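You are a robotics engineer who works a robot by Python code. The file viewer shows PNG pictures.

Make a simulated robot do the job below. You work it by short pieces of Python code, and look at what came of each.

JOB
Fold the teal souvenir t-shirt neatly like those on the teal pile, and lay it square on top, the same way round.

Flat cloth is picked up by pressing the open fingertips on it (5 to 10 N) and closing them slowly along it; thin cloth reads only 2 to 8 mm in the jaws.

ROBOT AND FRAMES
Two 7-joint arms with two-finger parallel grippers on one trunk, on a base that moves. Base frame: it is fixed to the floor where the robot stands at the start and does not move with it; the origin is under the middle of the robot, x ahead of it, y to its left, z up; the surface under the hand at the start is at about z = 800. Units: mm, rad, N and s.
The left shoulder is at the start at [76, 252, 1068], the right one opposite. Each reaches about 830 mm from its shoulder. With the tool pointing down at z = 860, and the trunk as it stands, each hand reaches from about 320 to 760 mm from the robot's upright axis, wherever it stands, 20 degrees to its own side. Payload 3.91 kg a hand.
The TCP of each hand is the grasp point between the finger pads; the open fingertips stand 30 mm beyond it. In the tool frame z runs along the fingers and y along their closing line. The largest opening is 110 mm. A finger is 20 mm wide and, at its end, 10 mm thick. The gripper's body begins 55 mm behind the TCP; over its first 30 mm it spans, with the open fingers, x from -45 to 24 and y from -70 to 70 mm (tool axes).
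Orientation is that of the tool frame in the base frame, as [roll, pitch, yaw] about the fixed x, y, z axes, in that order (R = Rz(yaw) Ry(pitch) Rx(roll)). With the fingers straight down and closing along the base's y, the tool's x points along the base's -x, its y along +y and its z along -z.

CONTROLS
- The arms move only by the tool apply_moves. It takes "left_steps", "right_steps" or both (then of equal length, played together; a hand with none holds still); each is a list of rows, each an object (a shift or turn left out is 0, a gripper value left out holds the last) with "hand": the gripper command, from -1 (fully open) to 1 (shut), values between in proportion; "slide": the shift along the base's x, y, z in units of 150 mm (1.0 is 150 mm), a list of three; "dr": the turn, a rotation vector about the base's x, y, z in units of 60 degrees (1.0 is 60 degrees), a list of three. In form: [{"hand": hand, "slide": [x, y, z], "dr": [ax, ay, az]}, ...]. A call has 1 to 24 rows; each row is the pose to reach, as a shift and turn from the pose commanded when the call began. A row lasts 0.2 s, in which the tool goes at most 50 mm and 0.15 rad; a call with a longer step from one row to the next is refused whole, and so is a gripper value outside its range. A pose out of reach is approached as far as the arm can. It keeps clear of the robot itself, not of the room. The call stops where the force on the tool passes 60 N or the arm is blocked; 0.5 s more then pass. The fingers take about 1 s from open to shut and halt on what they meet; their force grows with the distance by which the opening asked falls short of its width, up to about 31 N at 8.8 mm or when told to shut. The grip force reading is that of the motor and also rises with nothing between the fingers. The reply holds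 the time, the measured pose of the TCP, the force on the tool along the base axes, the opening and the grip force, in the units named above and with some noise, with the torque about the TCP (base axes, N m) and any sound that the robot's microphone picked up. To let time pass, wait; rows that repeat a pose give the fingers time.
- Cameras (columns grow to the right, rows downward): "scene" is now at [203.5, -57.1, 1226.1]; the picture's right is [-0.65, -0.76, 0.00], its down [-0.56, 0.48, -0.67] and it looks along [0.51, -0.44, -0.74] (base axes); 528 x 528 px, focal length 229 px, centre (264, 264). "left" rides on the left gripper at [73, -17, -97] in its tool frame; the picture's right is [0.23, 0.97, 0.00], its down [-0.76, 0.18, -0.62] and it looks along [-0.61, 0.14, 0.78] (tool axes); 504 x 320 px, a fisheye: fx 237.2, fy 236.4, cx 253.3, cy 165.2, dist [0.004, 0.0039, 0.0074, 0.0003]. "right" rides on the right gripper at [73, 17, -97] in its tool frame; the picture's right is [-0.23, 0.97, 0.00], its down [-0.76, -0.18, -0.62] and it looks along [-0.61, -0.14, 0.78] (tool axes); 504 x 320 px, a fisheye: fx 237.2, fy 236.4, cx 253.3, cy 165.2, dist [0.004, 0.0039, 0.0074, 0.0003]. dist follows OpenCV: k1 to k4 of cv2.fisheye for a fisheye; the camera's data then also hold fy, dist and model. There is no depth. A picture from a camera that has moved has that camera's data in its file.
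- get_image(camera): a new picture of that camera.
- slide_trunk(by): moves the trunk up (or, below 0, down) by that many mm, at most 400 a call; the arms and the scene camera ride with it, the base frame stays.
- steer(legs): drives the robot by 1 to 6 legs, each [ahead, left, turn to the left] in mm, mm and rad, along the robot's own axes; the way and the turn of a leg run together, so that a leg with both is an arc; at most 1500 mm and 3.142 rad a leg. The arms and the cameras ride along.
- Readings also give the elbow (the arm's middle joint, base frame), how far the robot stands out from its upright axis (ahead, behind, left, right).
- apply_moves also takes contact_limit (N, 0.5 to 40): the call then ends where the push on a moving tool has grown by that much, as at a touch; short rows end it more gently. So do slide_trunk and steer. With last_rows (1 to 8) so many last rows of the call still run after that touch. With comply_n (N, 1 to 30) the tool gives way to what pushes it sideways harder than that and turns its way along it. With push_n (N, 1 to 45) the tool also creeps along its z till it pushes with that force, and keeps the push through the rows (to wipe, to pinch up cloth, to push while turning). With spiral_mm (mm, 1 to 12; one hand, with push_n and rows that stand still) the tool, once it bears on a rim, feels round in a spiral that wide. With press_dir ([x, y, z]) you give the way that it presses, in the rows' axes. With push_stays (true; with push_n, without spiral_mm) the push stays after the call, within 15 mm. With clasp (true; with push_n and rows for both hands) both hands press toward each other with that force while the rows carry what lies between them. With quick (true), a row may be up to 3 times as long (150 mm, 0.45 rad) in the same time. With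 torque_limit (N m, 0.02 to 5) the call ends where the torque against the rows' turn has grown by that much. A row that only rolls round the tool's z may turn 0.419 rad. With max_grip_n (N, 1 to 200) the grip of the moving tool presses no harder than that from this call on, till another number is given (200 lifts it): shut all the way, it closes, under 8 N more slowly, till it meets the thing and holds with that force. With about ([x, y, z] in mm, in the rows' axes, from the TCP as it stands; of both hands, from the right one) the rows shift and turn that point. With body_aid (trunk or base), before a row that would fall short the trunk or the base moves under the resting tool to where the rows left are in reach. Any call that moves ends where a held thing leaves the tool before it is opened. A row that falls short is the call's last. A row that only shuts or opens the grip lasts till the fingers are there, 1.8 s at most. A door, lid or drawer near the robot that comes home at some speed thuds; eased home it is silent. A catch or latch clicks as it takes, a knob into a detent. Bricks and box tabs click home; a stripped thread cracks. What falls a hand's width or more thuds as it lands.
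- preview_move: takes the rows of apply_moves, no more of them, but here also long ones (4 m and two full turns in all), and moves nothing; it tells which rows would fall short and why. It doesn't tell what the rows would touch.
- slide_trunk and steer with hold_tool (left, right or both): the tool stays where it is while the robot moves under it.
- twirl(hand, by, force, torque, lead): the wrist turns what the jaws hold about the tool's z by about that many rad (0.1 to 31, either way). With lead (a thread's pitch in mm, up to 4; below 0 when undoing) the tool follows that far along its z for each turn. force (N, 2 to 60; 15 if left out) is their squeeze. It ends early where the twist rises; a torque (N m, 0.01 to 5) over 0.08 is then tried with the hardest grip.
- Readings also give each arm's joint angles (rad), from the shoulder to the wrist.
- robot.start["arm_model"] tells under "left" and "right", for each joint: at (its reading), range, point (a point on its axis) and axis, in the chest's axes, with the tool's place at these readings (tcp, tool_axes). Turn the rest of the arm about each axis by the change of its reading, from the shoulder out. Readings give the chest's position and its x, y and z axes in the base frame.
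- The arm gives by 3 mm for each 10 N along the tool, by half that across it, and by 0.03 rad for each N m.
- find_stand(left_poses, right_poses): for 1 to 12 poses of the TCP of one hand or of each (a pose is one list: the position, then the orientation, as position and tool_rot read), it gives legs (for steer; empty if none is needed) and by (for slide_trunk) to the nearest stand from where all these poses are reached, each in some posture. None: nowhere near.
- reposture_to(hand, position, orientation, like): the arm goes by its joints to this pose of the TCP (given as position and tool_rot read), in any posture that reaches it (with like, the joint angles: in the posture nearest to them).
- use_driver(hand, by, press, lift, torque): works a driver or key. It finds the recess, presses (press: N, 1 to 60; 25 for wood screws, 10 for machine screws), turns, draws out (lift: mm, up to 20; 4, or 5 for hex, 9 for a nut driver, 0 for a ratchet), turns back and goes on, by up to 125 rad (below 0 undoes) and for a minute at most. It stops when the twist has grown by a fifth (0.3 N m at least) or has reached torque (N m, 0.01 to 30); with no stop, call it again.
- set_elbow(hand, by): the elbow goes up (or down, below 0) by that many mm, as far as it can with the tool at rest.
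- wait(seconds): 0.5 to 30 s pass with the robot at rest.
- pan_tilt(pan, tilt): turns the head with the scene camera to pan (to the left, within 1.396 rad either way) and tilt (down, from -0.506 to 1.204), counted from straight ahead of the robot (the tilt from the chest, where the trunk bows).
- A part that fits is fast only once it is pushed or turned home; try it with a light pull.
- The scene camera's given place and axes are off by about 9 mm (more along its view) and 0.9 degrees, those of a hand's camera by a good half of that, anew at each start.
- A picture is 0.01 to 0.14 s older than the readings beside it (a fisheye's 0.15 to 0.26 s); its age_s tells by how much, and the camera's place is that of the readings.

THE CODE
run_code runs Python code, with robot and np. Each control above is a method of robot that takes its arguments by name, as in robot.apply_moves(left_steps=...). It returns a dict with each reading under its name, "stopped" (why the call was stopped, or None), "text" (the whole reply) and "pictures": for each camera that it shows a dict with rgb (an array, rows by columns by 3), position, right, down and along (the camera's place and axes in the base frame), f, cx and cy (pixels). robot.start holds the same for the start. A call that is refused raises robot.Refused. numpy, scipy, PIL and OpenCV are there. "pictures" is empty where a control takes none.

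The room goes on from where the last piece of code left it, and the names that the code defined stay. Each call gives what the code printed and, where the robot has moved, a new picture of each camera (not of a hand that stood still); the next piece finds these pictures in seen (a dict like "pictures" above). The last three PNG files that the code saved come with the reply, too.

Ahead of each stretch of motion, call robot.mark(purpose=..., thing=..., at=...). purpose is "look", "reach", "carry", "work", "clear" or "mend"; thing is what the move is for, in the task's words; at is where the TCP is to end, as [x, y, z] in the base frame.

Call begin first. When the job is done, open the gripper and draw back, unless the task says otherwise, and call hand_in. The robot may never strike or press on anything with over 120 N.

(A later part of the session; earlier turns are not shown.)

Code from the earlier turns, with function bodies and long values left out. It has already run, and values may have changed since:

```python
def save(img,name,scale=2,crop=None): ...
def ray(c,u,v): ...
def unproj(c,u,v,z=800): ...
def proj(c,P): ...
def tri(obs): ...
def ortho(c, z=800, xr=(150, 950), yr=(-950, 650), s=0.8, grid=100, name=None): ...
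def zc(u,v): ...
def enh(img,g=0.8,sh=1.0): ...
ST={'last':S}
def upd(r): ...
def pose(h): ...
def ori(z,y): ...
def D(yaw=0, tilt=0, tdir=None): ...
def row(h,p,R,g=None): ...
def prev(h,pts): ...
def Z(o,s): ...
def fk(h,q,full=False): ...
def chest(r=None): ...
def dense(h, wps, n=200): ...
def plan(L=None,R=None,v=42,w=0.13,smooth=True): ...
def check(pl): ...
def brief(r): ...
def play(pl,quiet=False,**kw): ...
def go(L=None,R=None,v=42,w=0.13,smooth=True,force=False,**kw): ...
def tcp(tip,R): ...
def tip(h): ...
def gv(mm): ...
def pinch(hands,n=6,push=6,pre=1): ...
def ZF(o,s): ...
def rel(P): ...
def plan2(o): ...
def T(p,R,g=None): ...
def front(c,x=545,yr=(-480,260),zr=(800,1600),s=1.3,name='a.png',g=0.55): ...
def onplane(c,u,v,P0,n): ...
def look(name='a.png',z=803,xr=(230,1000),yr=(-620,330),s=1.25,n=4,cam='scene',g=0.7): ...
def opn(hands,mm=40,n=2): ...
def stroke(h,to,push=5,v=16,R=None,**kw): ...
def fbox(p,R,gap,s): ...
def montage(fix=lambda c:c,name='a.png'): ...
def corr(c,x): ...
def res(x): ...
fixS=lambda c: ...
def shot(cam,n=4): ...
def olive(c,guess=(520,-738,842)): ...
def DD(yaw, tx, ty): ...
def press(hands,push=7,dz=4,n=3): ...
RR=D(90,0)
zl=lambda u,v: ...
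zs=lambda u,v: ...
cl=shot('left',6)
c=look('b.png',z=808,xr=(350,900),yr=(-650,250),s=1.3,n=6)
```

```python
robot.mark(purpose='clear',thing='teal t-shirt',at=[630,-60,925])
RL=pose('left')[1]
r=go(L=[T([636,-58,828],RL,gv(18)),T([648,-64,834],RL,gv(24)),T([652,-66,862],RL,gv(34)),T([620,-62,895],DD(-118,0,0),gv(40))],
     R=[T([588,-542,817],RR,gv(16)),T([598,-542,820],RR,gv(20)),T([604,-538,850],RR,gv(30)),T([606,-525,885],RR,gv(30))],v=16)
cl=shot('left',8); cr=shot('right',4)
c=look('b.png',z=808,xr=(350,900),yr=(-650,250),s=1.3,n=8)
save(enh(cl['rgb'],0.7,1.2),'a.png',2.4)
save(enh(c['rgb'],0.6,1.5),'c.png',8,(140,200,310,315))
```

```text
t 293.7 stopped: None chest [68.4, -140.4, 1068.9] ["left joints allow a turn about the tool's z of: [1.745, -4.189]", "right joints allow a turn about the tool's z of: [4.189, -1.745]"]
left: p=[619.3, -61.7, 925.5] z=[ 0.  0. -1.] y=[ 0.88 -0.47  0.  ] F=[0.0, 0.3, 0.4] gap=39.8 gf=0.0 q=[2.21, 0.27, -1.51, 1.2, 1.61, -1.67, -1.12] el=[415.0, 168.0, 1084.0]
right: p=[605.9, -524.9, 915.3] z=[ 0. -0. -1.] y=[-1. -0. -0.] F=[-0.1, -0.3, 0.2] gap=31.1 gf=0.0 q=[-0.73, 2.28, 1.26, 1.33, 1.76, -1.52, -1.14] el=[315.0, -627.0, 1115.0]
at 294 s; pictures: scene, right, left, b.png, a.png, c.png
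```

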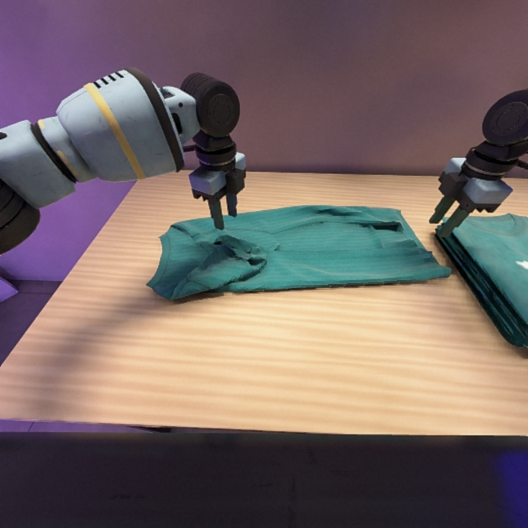

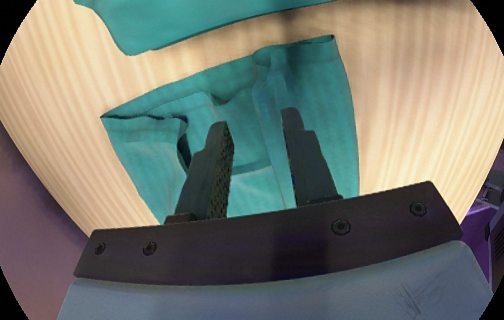

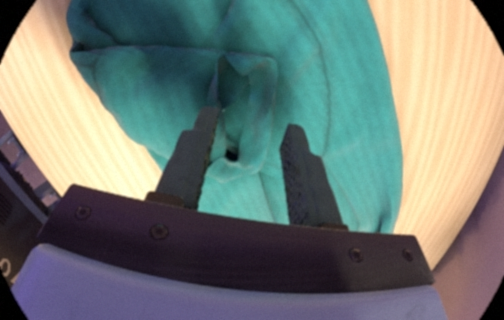

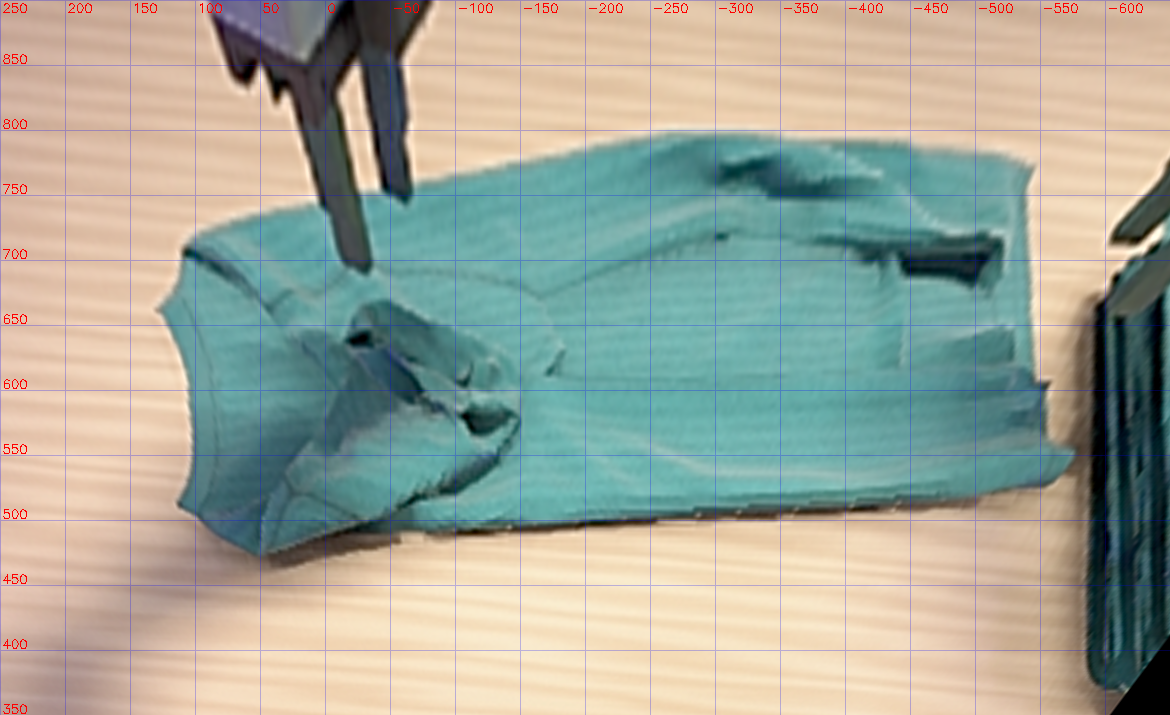

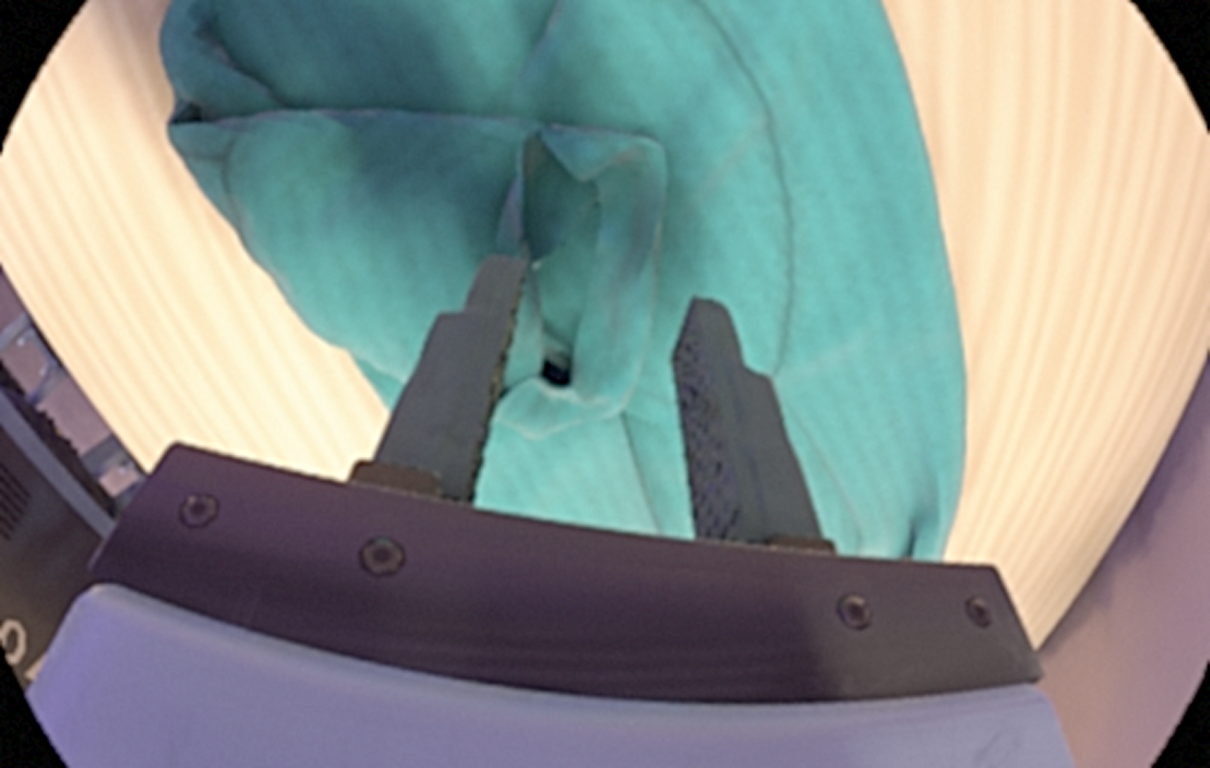

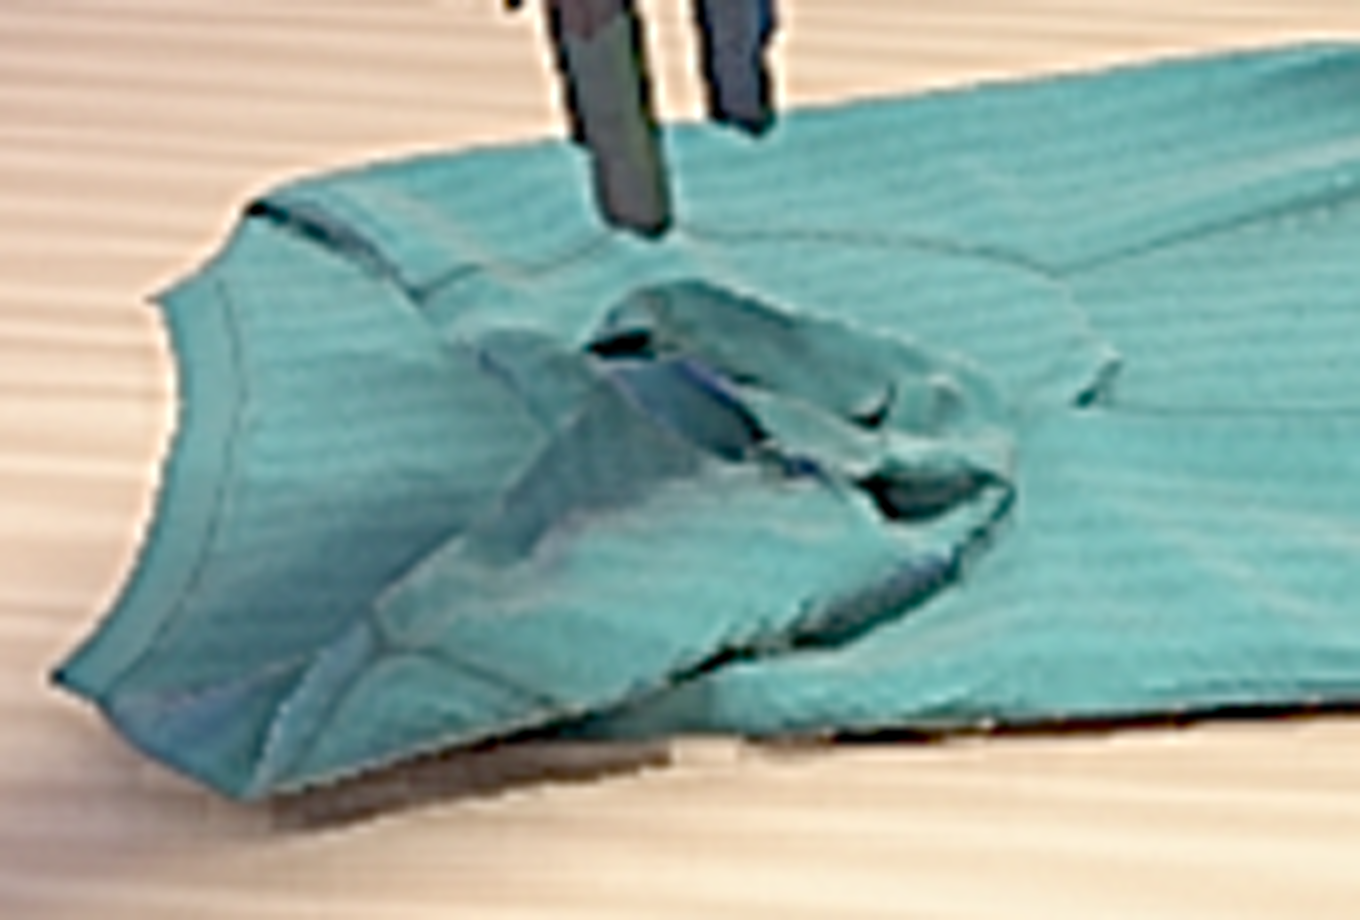

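```python
zl=lambda u,v:(cl,u/2.4,v/2.4); zs=lambda u,v:(c,140+u/8,200+v/8)
for a,b in (((535,135),(588,350)),((524,200),(690,365)),((527,245),(750,420)),((657,145),(670,283)),((583,180),(650,335)),((557,375),(872,418)),((170,124),(255,795)),((228,170),(380,648)),((535,438),(1005,480)),((622,410),(965,365))):
    print(a,b,tri([zl(*a),zs(*b)]))
cle=dict(cl); cle['rgb']=enh(cl['rgb'],0.7,1.2)
ortho(cle,825,(440,760),(-200,100),3.2,50,'a.png')
```

```text
(535, 135) (588, 350) (array([606.4, -23.6, 835.9]), array([2.3, 2.3]))
(524, 200) (690, 365) (array([597.3, -49.6, 835.5]), array([7.6, 7.6]))
(527, 245) (750, 420) (array([588.7, -68.9, 822. ]), array([5.1, 5.1]))
(657, 145) (670, 283) (array([644.7, -41.3, 825.7]), array([3.7, 3.7]))
(583, 180) (650, 335) (array([616.1, -42.2, 833.2]), array([0.5, 0.5]))
(557, 375) (872, 418) (array([ 582. , -112.8,  836.1]), array([3.3, 3.3]))
(170, 124) (255, 795) (array([463.6,  40.1, 823.6]), array([0.2, 0.2]))
(228, 170) (380, 648) (array([495.3,  10.3, 841.9]), array([0.7, 0.7]))
(535, 438) (1005, 480) (array([ 560.5, -149.2,  831.7]), array([1.4, 1.4]))
(622, 410) (965, 365) (array([ 603.1, -138.7,  835.7]), array([2.5, 2.5]))
at 294 s; pictures: a.png
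```

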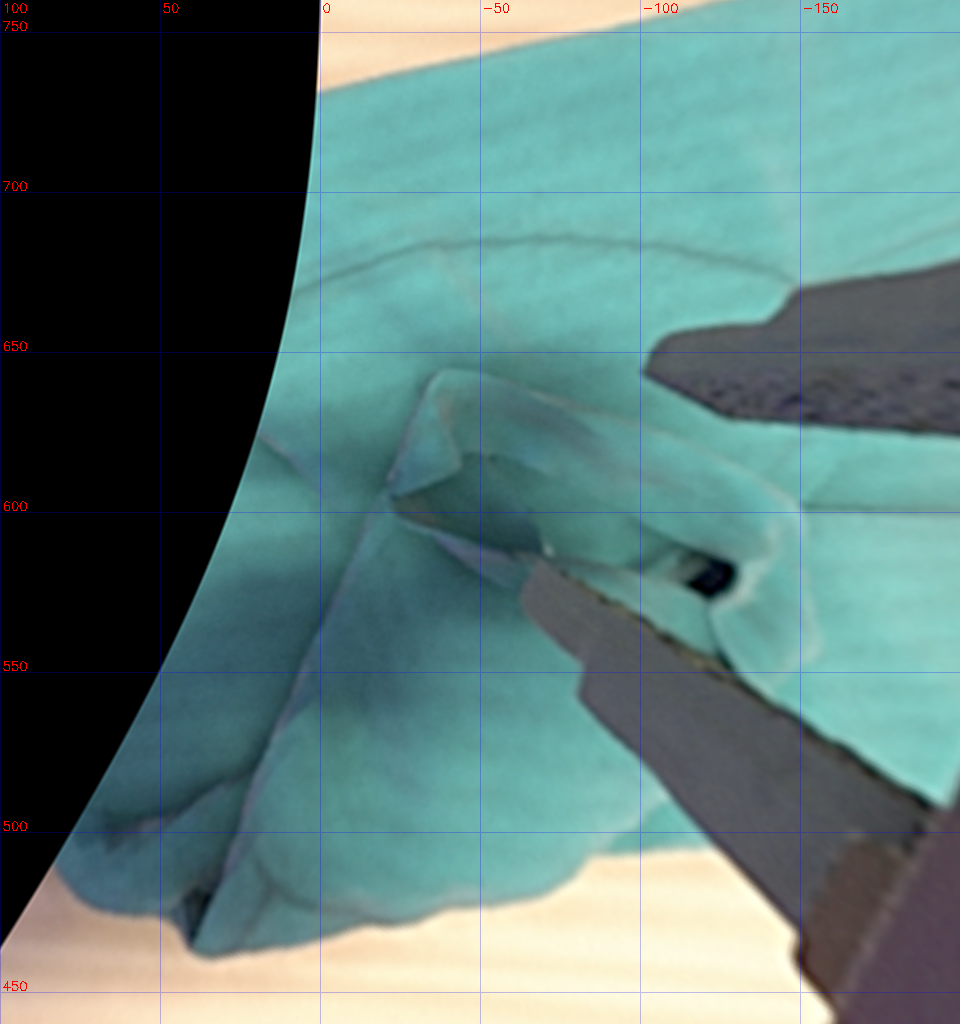

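```python
robot.mark(purpose='mend',thing='near sleeve cuff of the teal t-shirt',at=[585,-64,856])
RL=D(-116,0)
r=go(L=[T([588,-65,858],RL,gv(40)),T([585,-64,826],RL,gv(40))],v=22)
cl=shot('left',6); c=shot('scene',6)
save(enh(cl['rgb'],0.7,1.2),'a.png',4,(130,20,400,220))
save(enh(c['rgb'],0.6,1.5),'c.png',8,(140,200,310,315))
```

```text
t 294.9 stopped: None chest [68.2, -140.6, 1070.6] ["left joints allow a turn about the tool's z of: [1.92, -4.014]"]
left: p=[585.5, -63.7, 855.6] z=[-0.  0. -1.] y=[ 0.9  -0.44 -0.  ] F=[-0.1, 0.1, 0.3] gap=39.8 gf=0.0 q=[2.1, 0.34, -1.56, 1.4, 1.54, -1.56, -0.96] el=[411.0, 191.0, 1049.0]
right: p=[605.8, -524.9, 914.5] z=[ 0. -0. -1.] y=[-1. -0. -0.] F=[0.2, -0.1, 0.0] gap=31.1 gf=0.1 q=[-0.73, 2.28, 1.26, 1.33, 1.76, -1.52, -1.14] el=[315.0, -627.0, 1115.0]
at 295 s; pictures: scene, left, a.png, c.png
```

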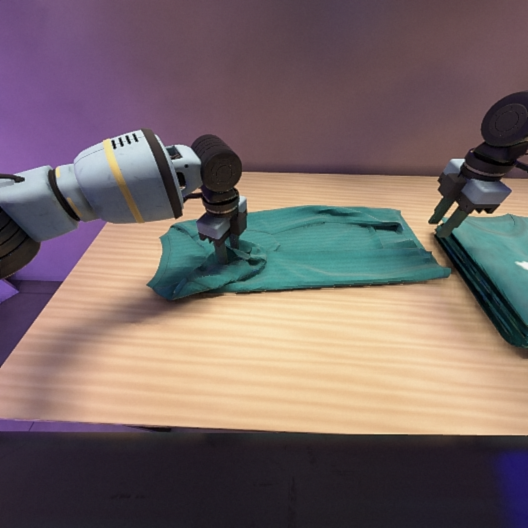

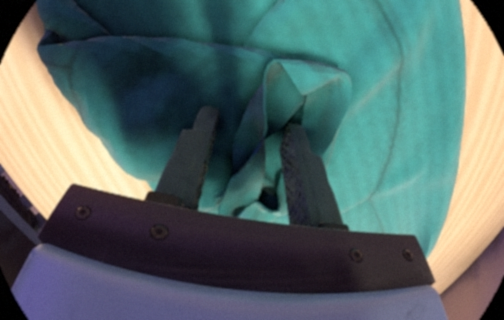

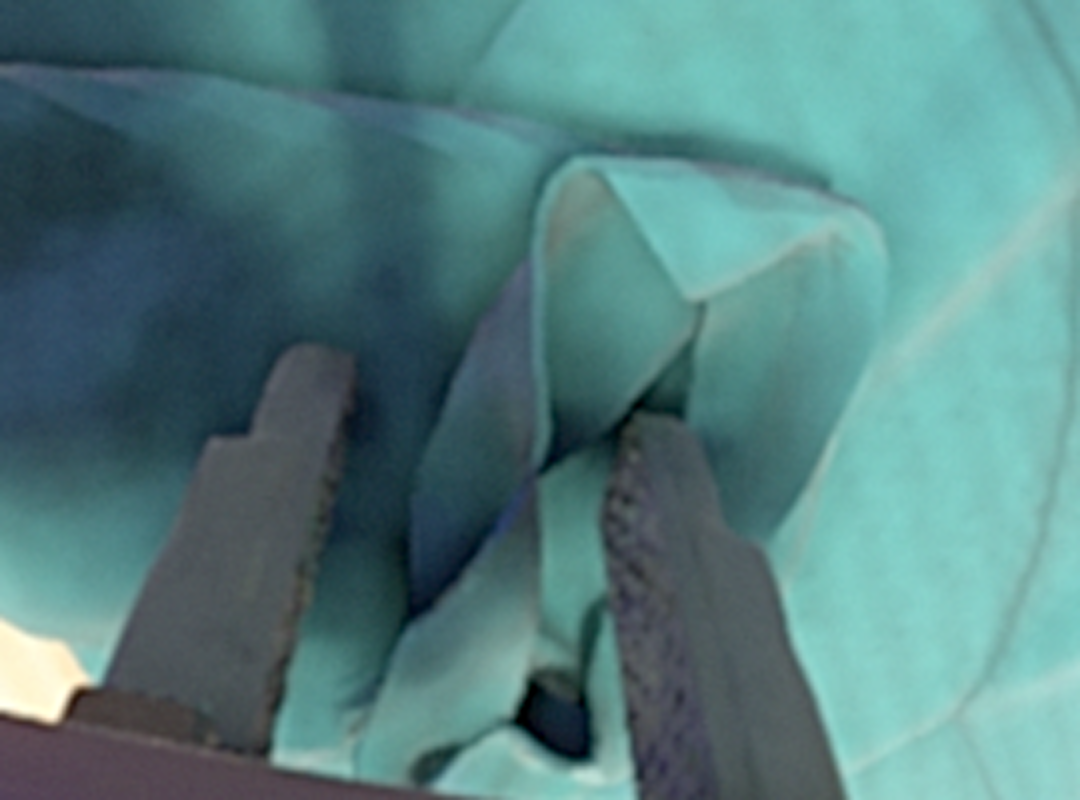

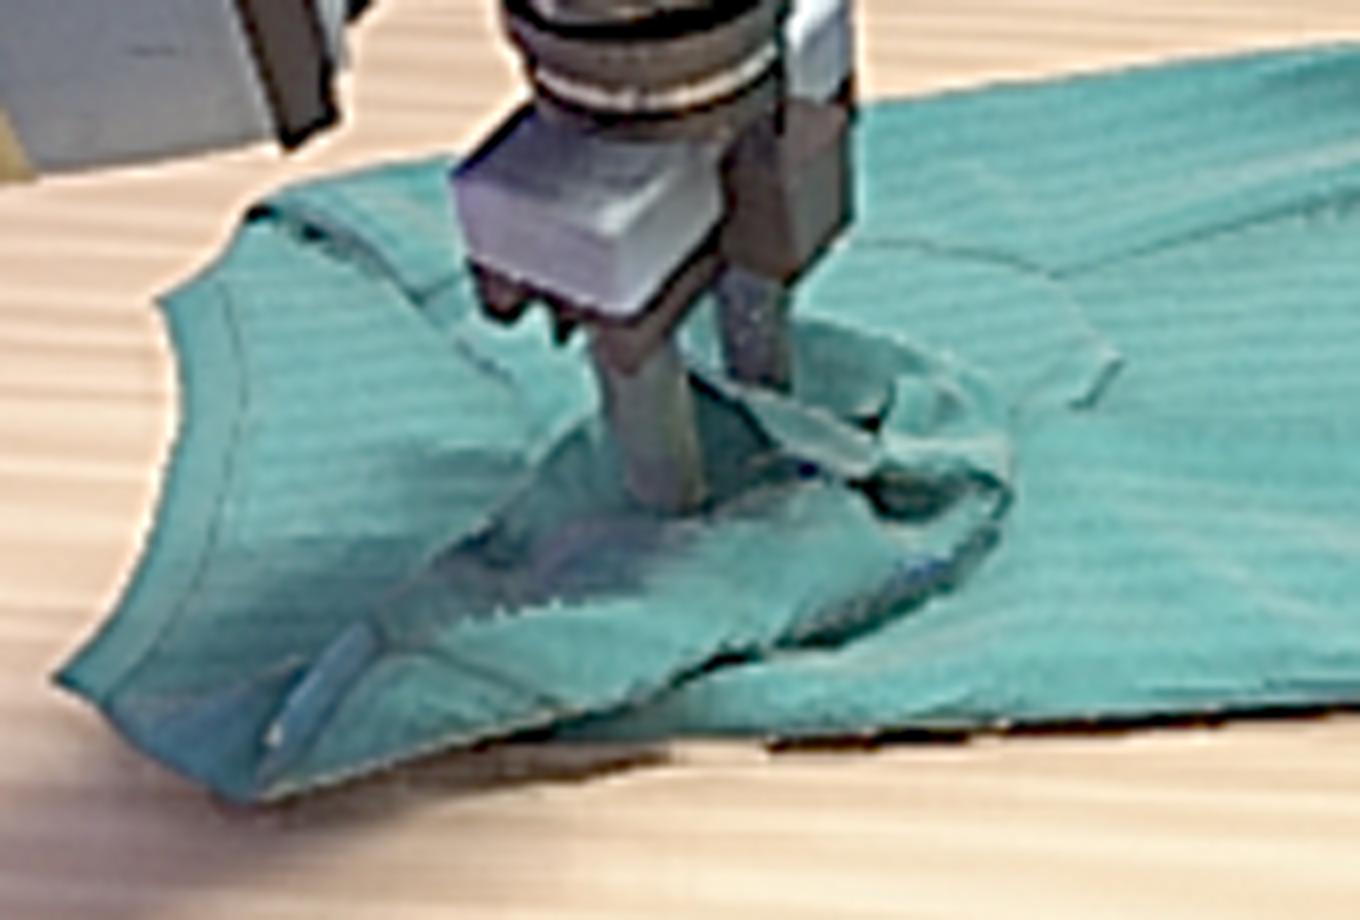

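```python
r=pinch(['left'],n=4,push=None,pre=0)
r=go(L=[T([596,-69,838],RL),T([628,-84,838],DD(-116,-8,3))],v=14)
cl=shot('left',6); c=look('b.png',z=808,xr=(350,900),yr=(-650,250),s=1.3,n=8)
save(enh(cl['rgb'],0.7,1.2),'a.png',2.4)
save(enh(c['rgb'],0.6,1.5),'c.png',8,(140,200,310,315))
```

```text
t 301.4 stopped: None chest [68.1, -140.6, 1070.5] ["left joints allow a turn about the tool's z of: [1.92, -4.014]"]
left: p=[585.4, -63.8, 855.5] z=[-0.  0. -1.] y=[ 0.9  -0.44 -0.  ] F=[0.0, -0.1, 0.3] gap=2.5 gf=10.8 q=[2.1, 0.34, -1.56, 1.4, 1.54, -1.56, -0.96] el=[411.0, 191.0, 1049.0]
right: p=[605.7, -524.9, 914.8] z=[ 0. -0. -1.] y=[-1. -0. -0.] F=[0.1, -0.1, 0.0] gap=31.1 gf=0.1 q=[-0.73, 2.28, 1.26, 1.33, 1.76, -1.52, -1.14] el=[315.0, -627.0, 1116.0]
t 302.9 stopped: None chest [68.1, -140.5, 1070.5] ["left joints allow a turn about the tool's z of: [1.745, -4.189]"]
left: p=[632.0, -85.4, 868.3] z=[-0.14  0.05 -0.99] y=[ 0.89 -0.44 -0.15] F=[-0.1, 0.8, 0.2] gap=2.5 gf=10.8 q=[2.12, 0.07, -1.55, 0.85, 1.61, -1.71, -1.24] el=[420.0, 101.0, 1055.0]
right: p=[605.8, -524.8, 914.9] z=[ 0. -0. -1.] y=[-1. -0. -0.] F=[0.4, -0.3, 0.2] gap=31.1 gf=0.0 q=[-0.73, 2.28, 1.26, 1.33, 1.76, -1.52, -1.14] el=[315.0, -627.0, 1116.0]
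at 303 s; pictures: scene, left, b.png, a.png, c.png
```

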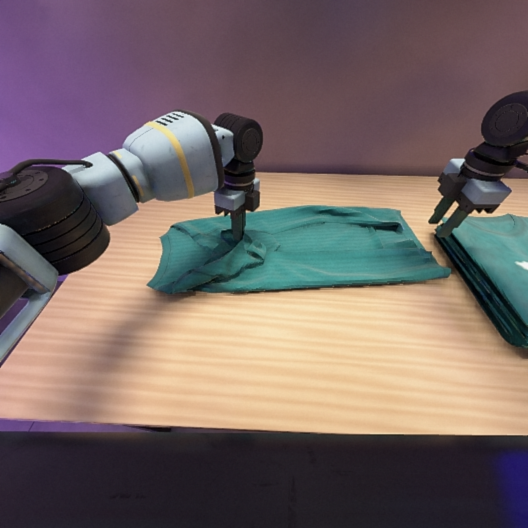

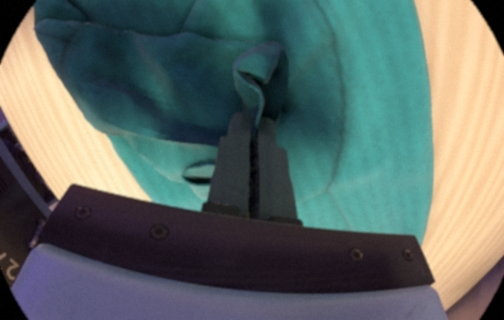

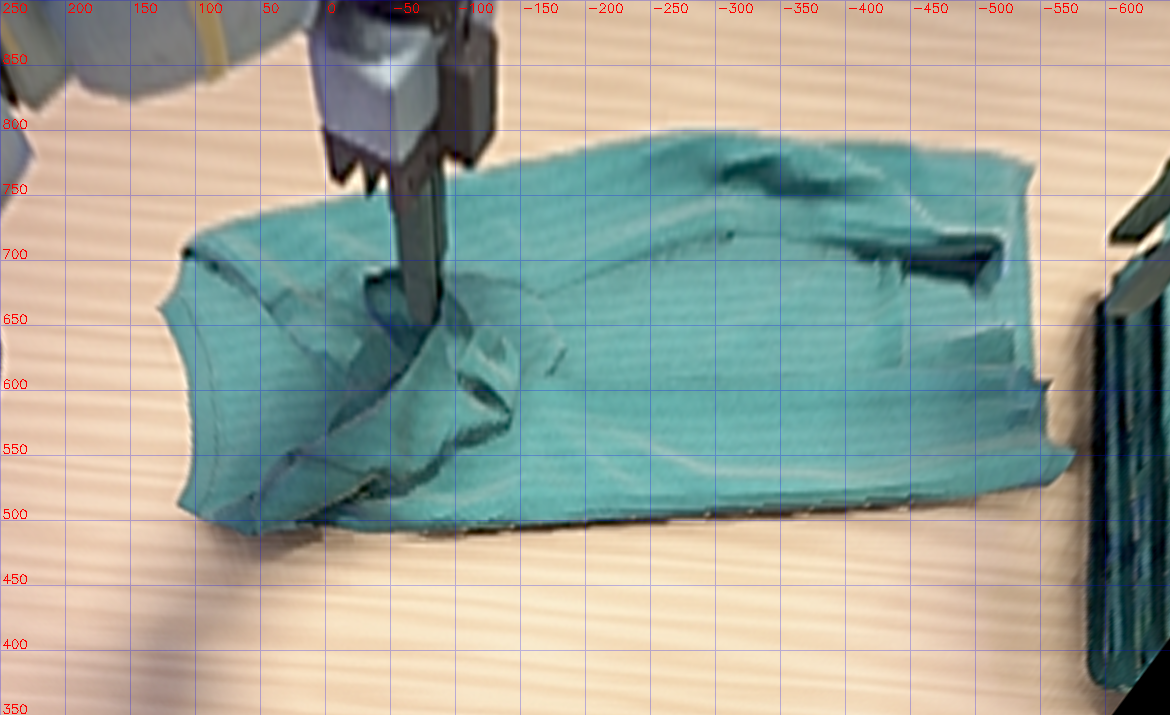

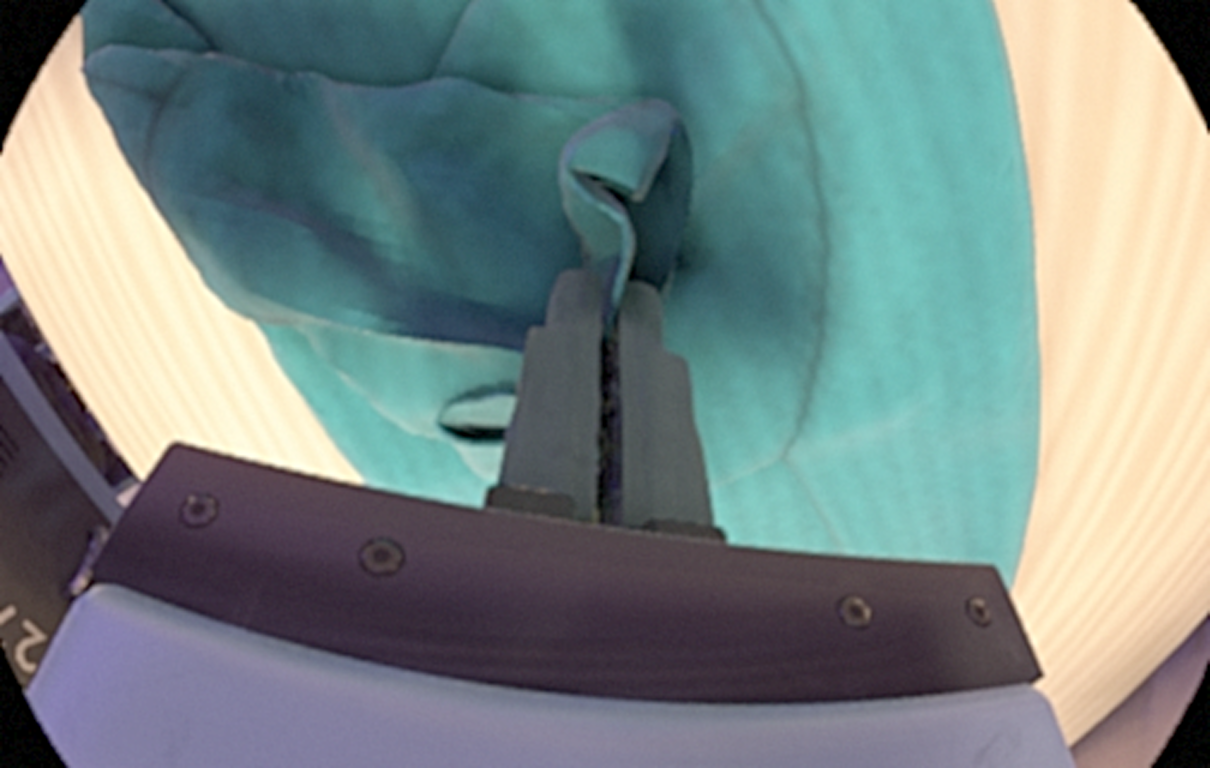

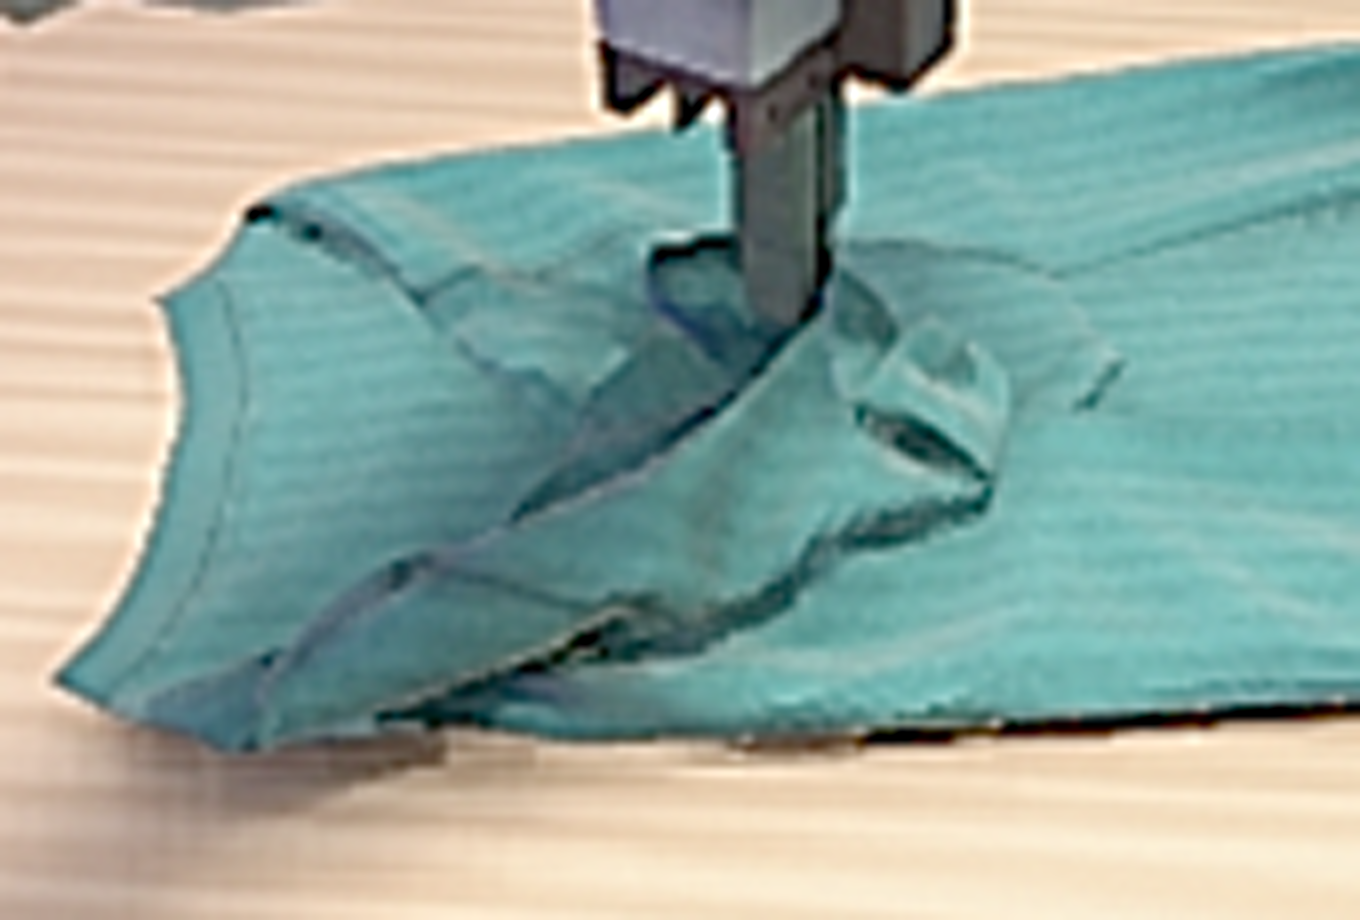

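```python
RL=DD(-108,-5,0)
r=go(L=[T([642,-62,840],DD(-112,-6,2)),T([652,-42,838],RL)],v=12)
cl=shot('left',6); c=look('b.png',z=808,xr=(350,900),yr=(-650,250),s=1.3,n=8)
save(enh(cl['rgb'],0.7,1.2),'a.png',2.4)
save(enh(c['rgb'],0.6,1.5),'c.png',8,(140,200,310,315))
```

```text
t 304.4 stopped: None chest [68.2, -140.3, 1070.5] ["left joints allow a turn about the tool's z of: [1.745, -4.189]"]
left: p=[655.5, -41.9, 867.9] z=[-0.09  0.   -1.  ] y=[ 0.95 -0.31 -0.09] F=[-0.2, 0.3, 0.1] gap=2.5 gf=11.1 q=[2.11, 0.16, -1.52, 0.87, 1.58, -1.66, -1.17] el=[420.0, 134.0, 1053.0]
right: p=[605.8, -524.7, 914.9] z=[ 0. -0. -1.] y=[-1. -0. -0.] F=[0.2, -0.3, 0.2] gap=31.1 gf=0.0 q=[-0.73, 2.28, 1.26, 1.33, 1.76, -1.52, -1.14] el=[315.0, -627.0, 1116.0]
at 305 s; pictures: scene, left, b.png, a.png, c.png
```

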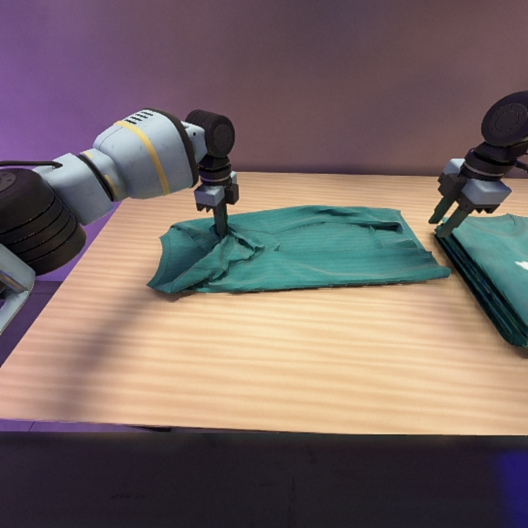

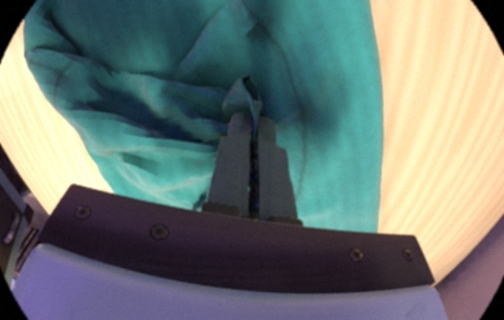

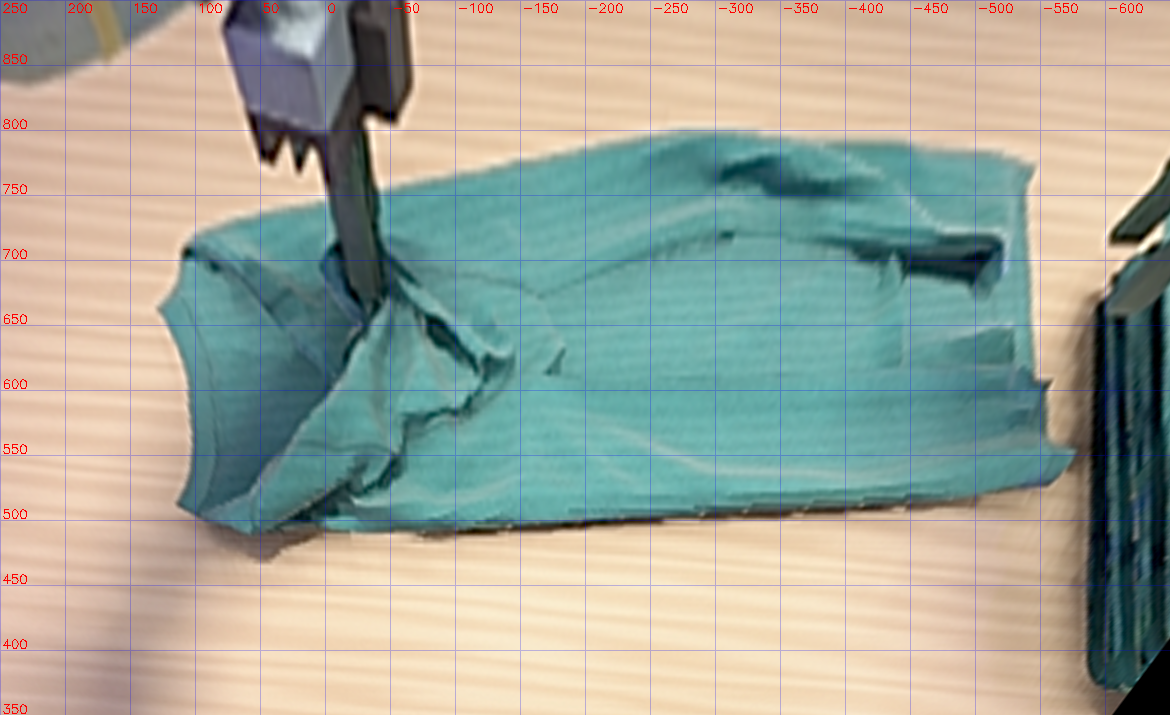

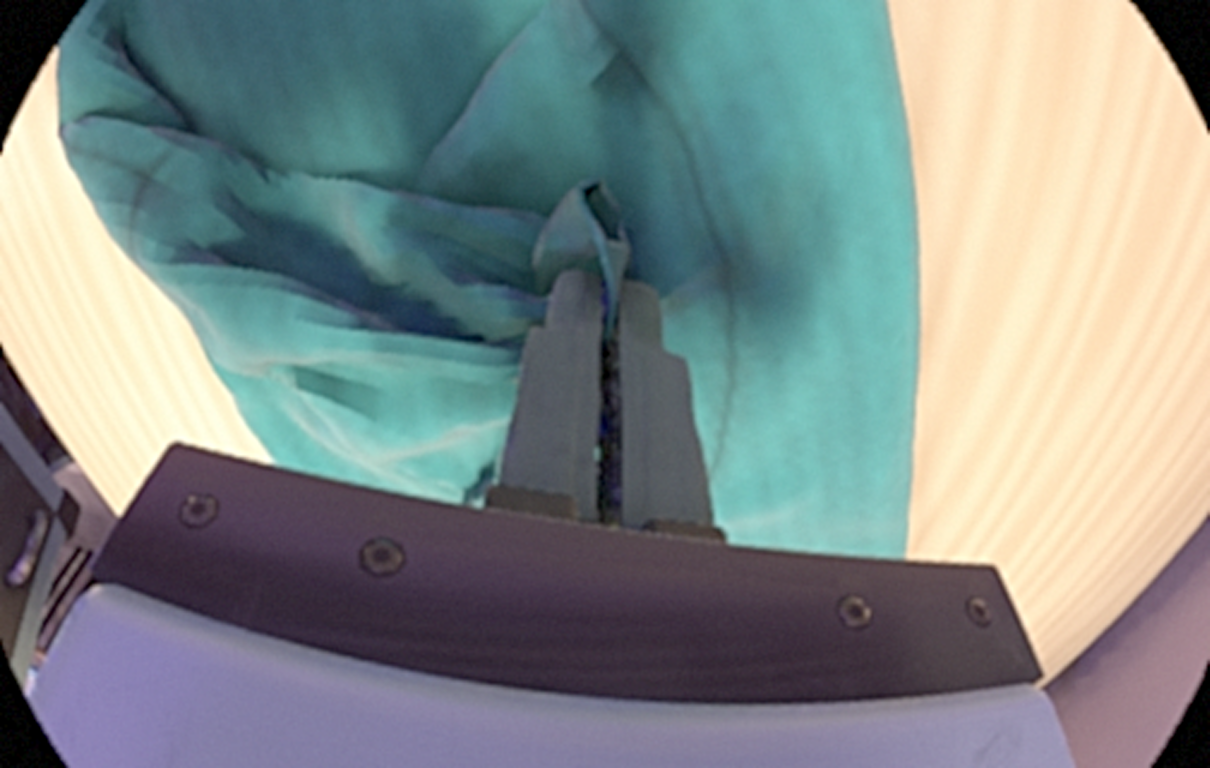

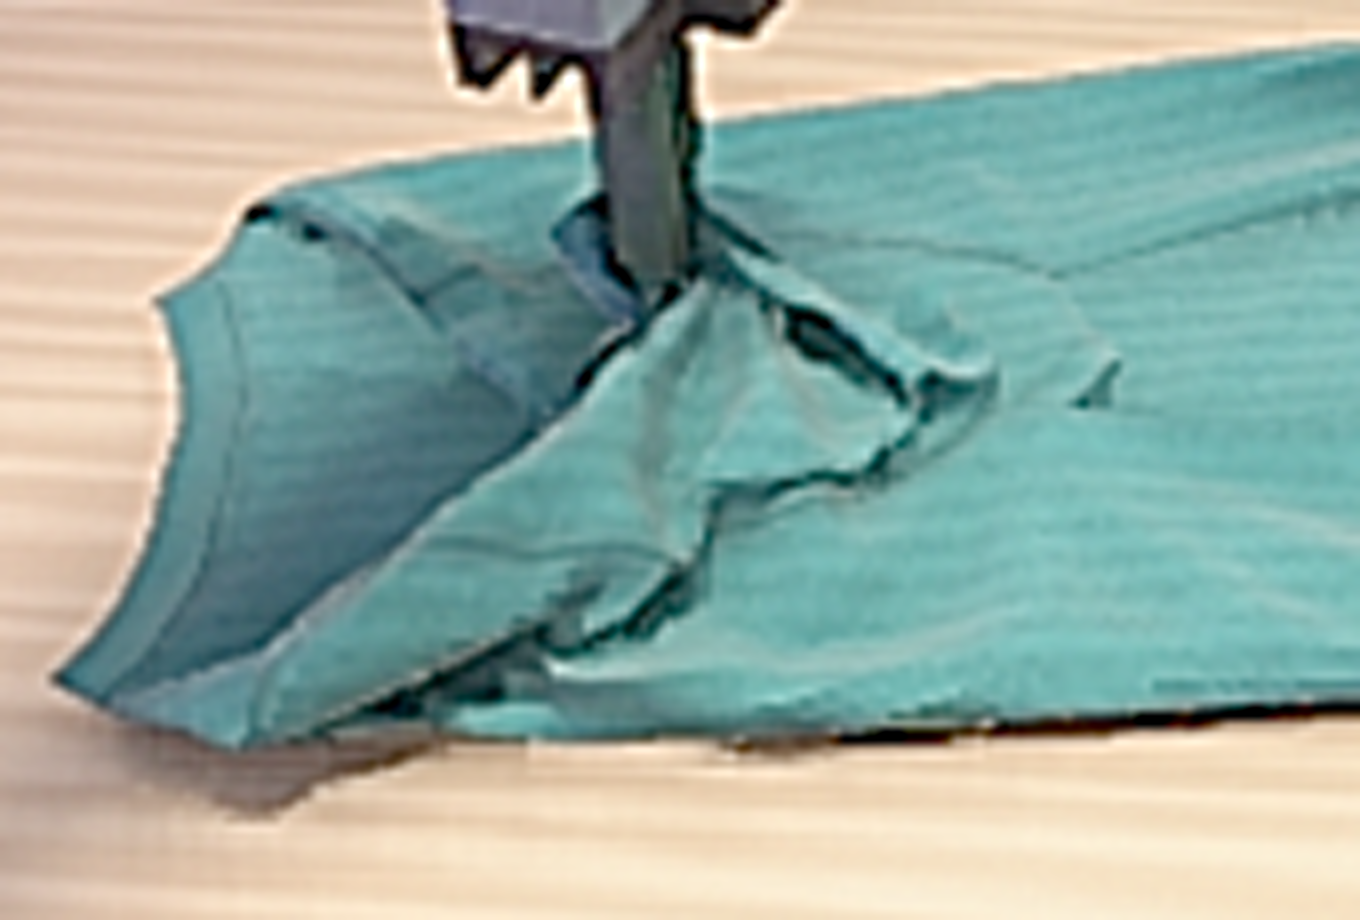

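```python
zl=lambda u,v:(cl,u/2.4,v/2.4); zs=lambda u,v:(c,140+u/8,200+v/8)
for a,b in (((62,132),(245,745)),((172,148),(425,540)),((135,250),(620,550)),((268,368),(675,565)),((380,462),(720,490)),((425,168),(540,425)),((590,185),(570,215))):
    print(a,b,tri([zl(*a),zs(*b)]))
cle=dict(cl); cle['rgb']=enh(cl['rgb'],0.7,1.5)
ortho(cle,822,(440,760),(-200,100),3.2,50,'a.png')
```

```text
(62, 132) (245, 745) (array([473.4,  43.9, 832.3]), array([0.7, 0.7]))
(172, 148) (425, 540) (array([535. ,  16.9, 836.8]), array([7.7, 7.7]))
(135, 250) (620, 550) (array([518.1, -23.5, 848. ]), array([23.8, 23.8]))
(268, 368) (675, 565) (array([530.3, -58.5, 832. ]), array([0.1, 0.1]))
(380, 462) (720, 490) (array([563. , -79.9, 839. ]), array([14.5, 14.5]))
(425, 168) (540, 425) (array([600.7,  -5.9, 811.3]), array([1.7, 1.7]))
(590, 185) (570, 215) (array([654.8,  -9.8, 845. ]), array([5.8, 5.8]))
at 305 s; pictures: a.png
```

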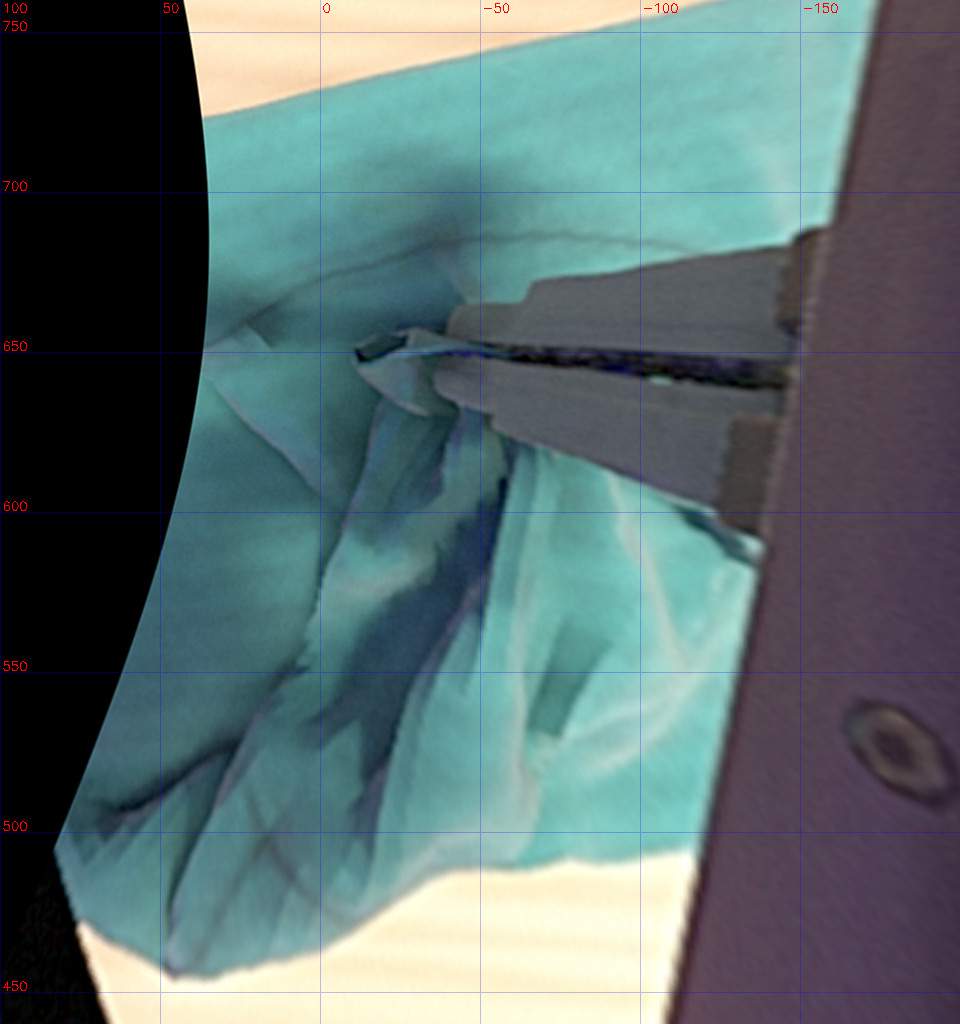

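```python
RL=DD(-108,-8,0)
r=go(L=[T([650,-42,824],RL)],v=14,quiet=True)
r=go(L=[T([651,-42,824],RL,gv(18)),T([668,-47,826],RL,gv(22)),T([676,-48,850],RL,gv(22)),T([640,-35,890],D(-105,0),gv(20)),T([560,-5,905],D(-100,0),gv(20))],v=20)
cl=shot('left',8); c=look('b.png',z=808,xr=(350,900),yr=(-650,250),s=1.3,n=8)
save(enh(cl['rgb'],0.7,1.2),'a.png',2.4)
save(enh(c['rgb'],0.6,1.5),'c.png',8,(140,200,310,315))
```

```text
t 308.1 stopped: None chest [68.8, -140.7, 1067.9] ["left joints allow a turn about the tool's z of: [2.269, -3.665]"]
left: p=[560.2, -4.8, 934.2] z=[-0. -0. -1.] y=[ 0.99 -0.17 -0.  ] F=[-0.1, -0.1, 0.2] gap=21.6 gf=0.1 q=[2.24, 0.52, -1.51, 1.59, 1.66, -1.68, -0.66] el=[389.0, 250.0, 1089.0]
right: p=[605.9, -525.1, 914.8] z=[ 0. -0. -1.] y=[-1. -0. -0.] F=[0.1, -0.2, 0.1] gap=31.1 gf=0.0 q=[-0.73, 2.28, 1.26, 1.33, 1.77, -1.52, -1.14] el=[315.0, -627.0, 1114.0]
at 308 s; pictures: scene, left, b.png, a.png, c.png
```

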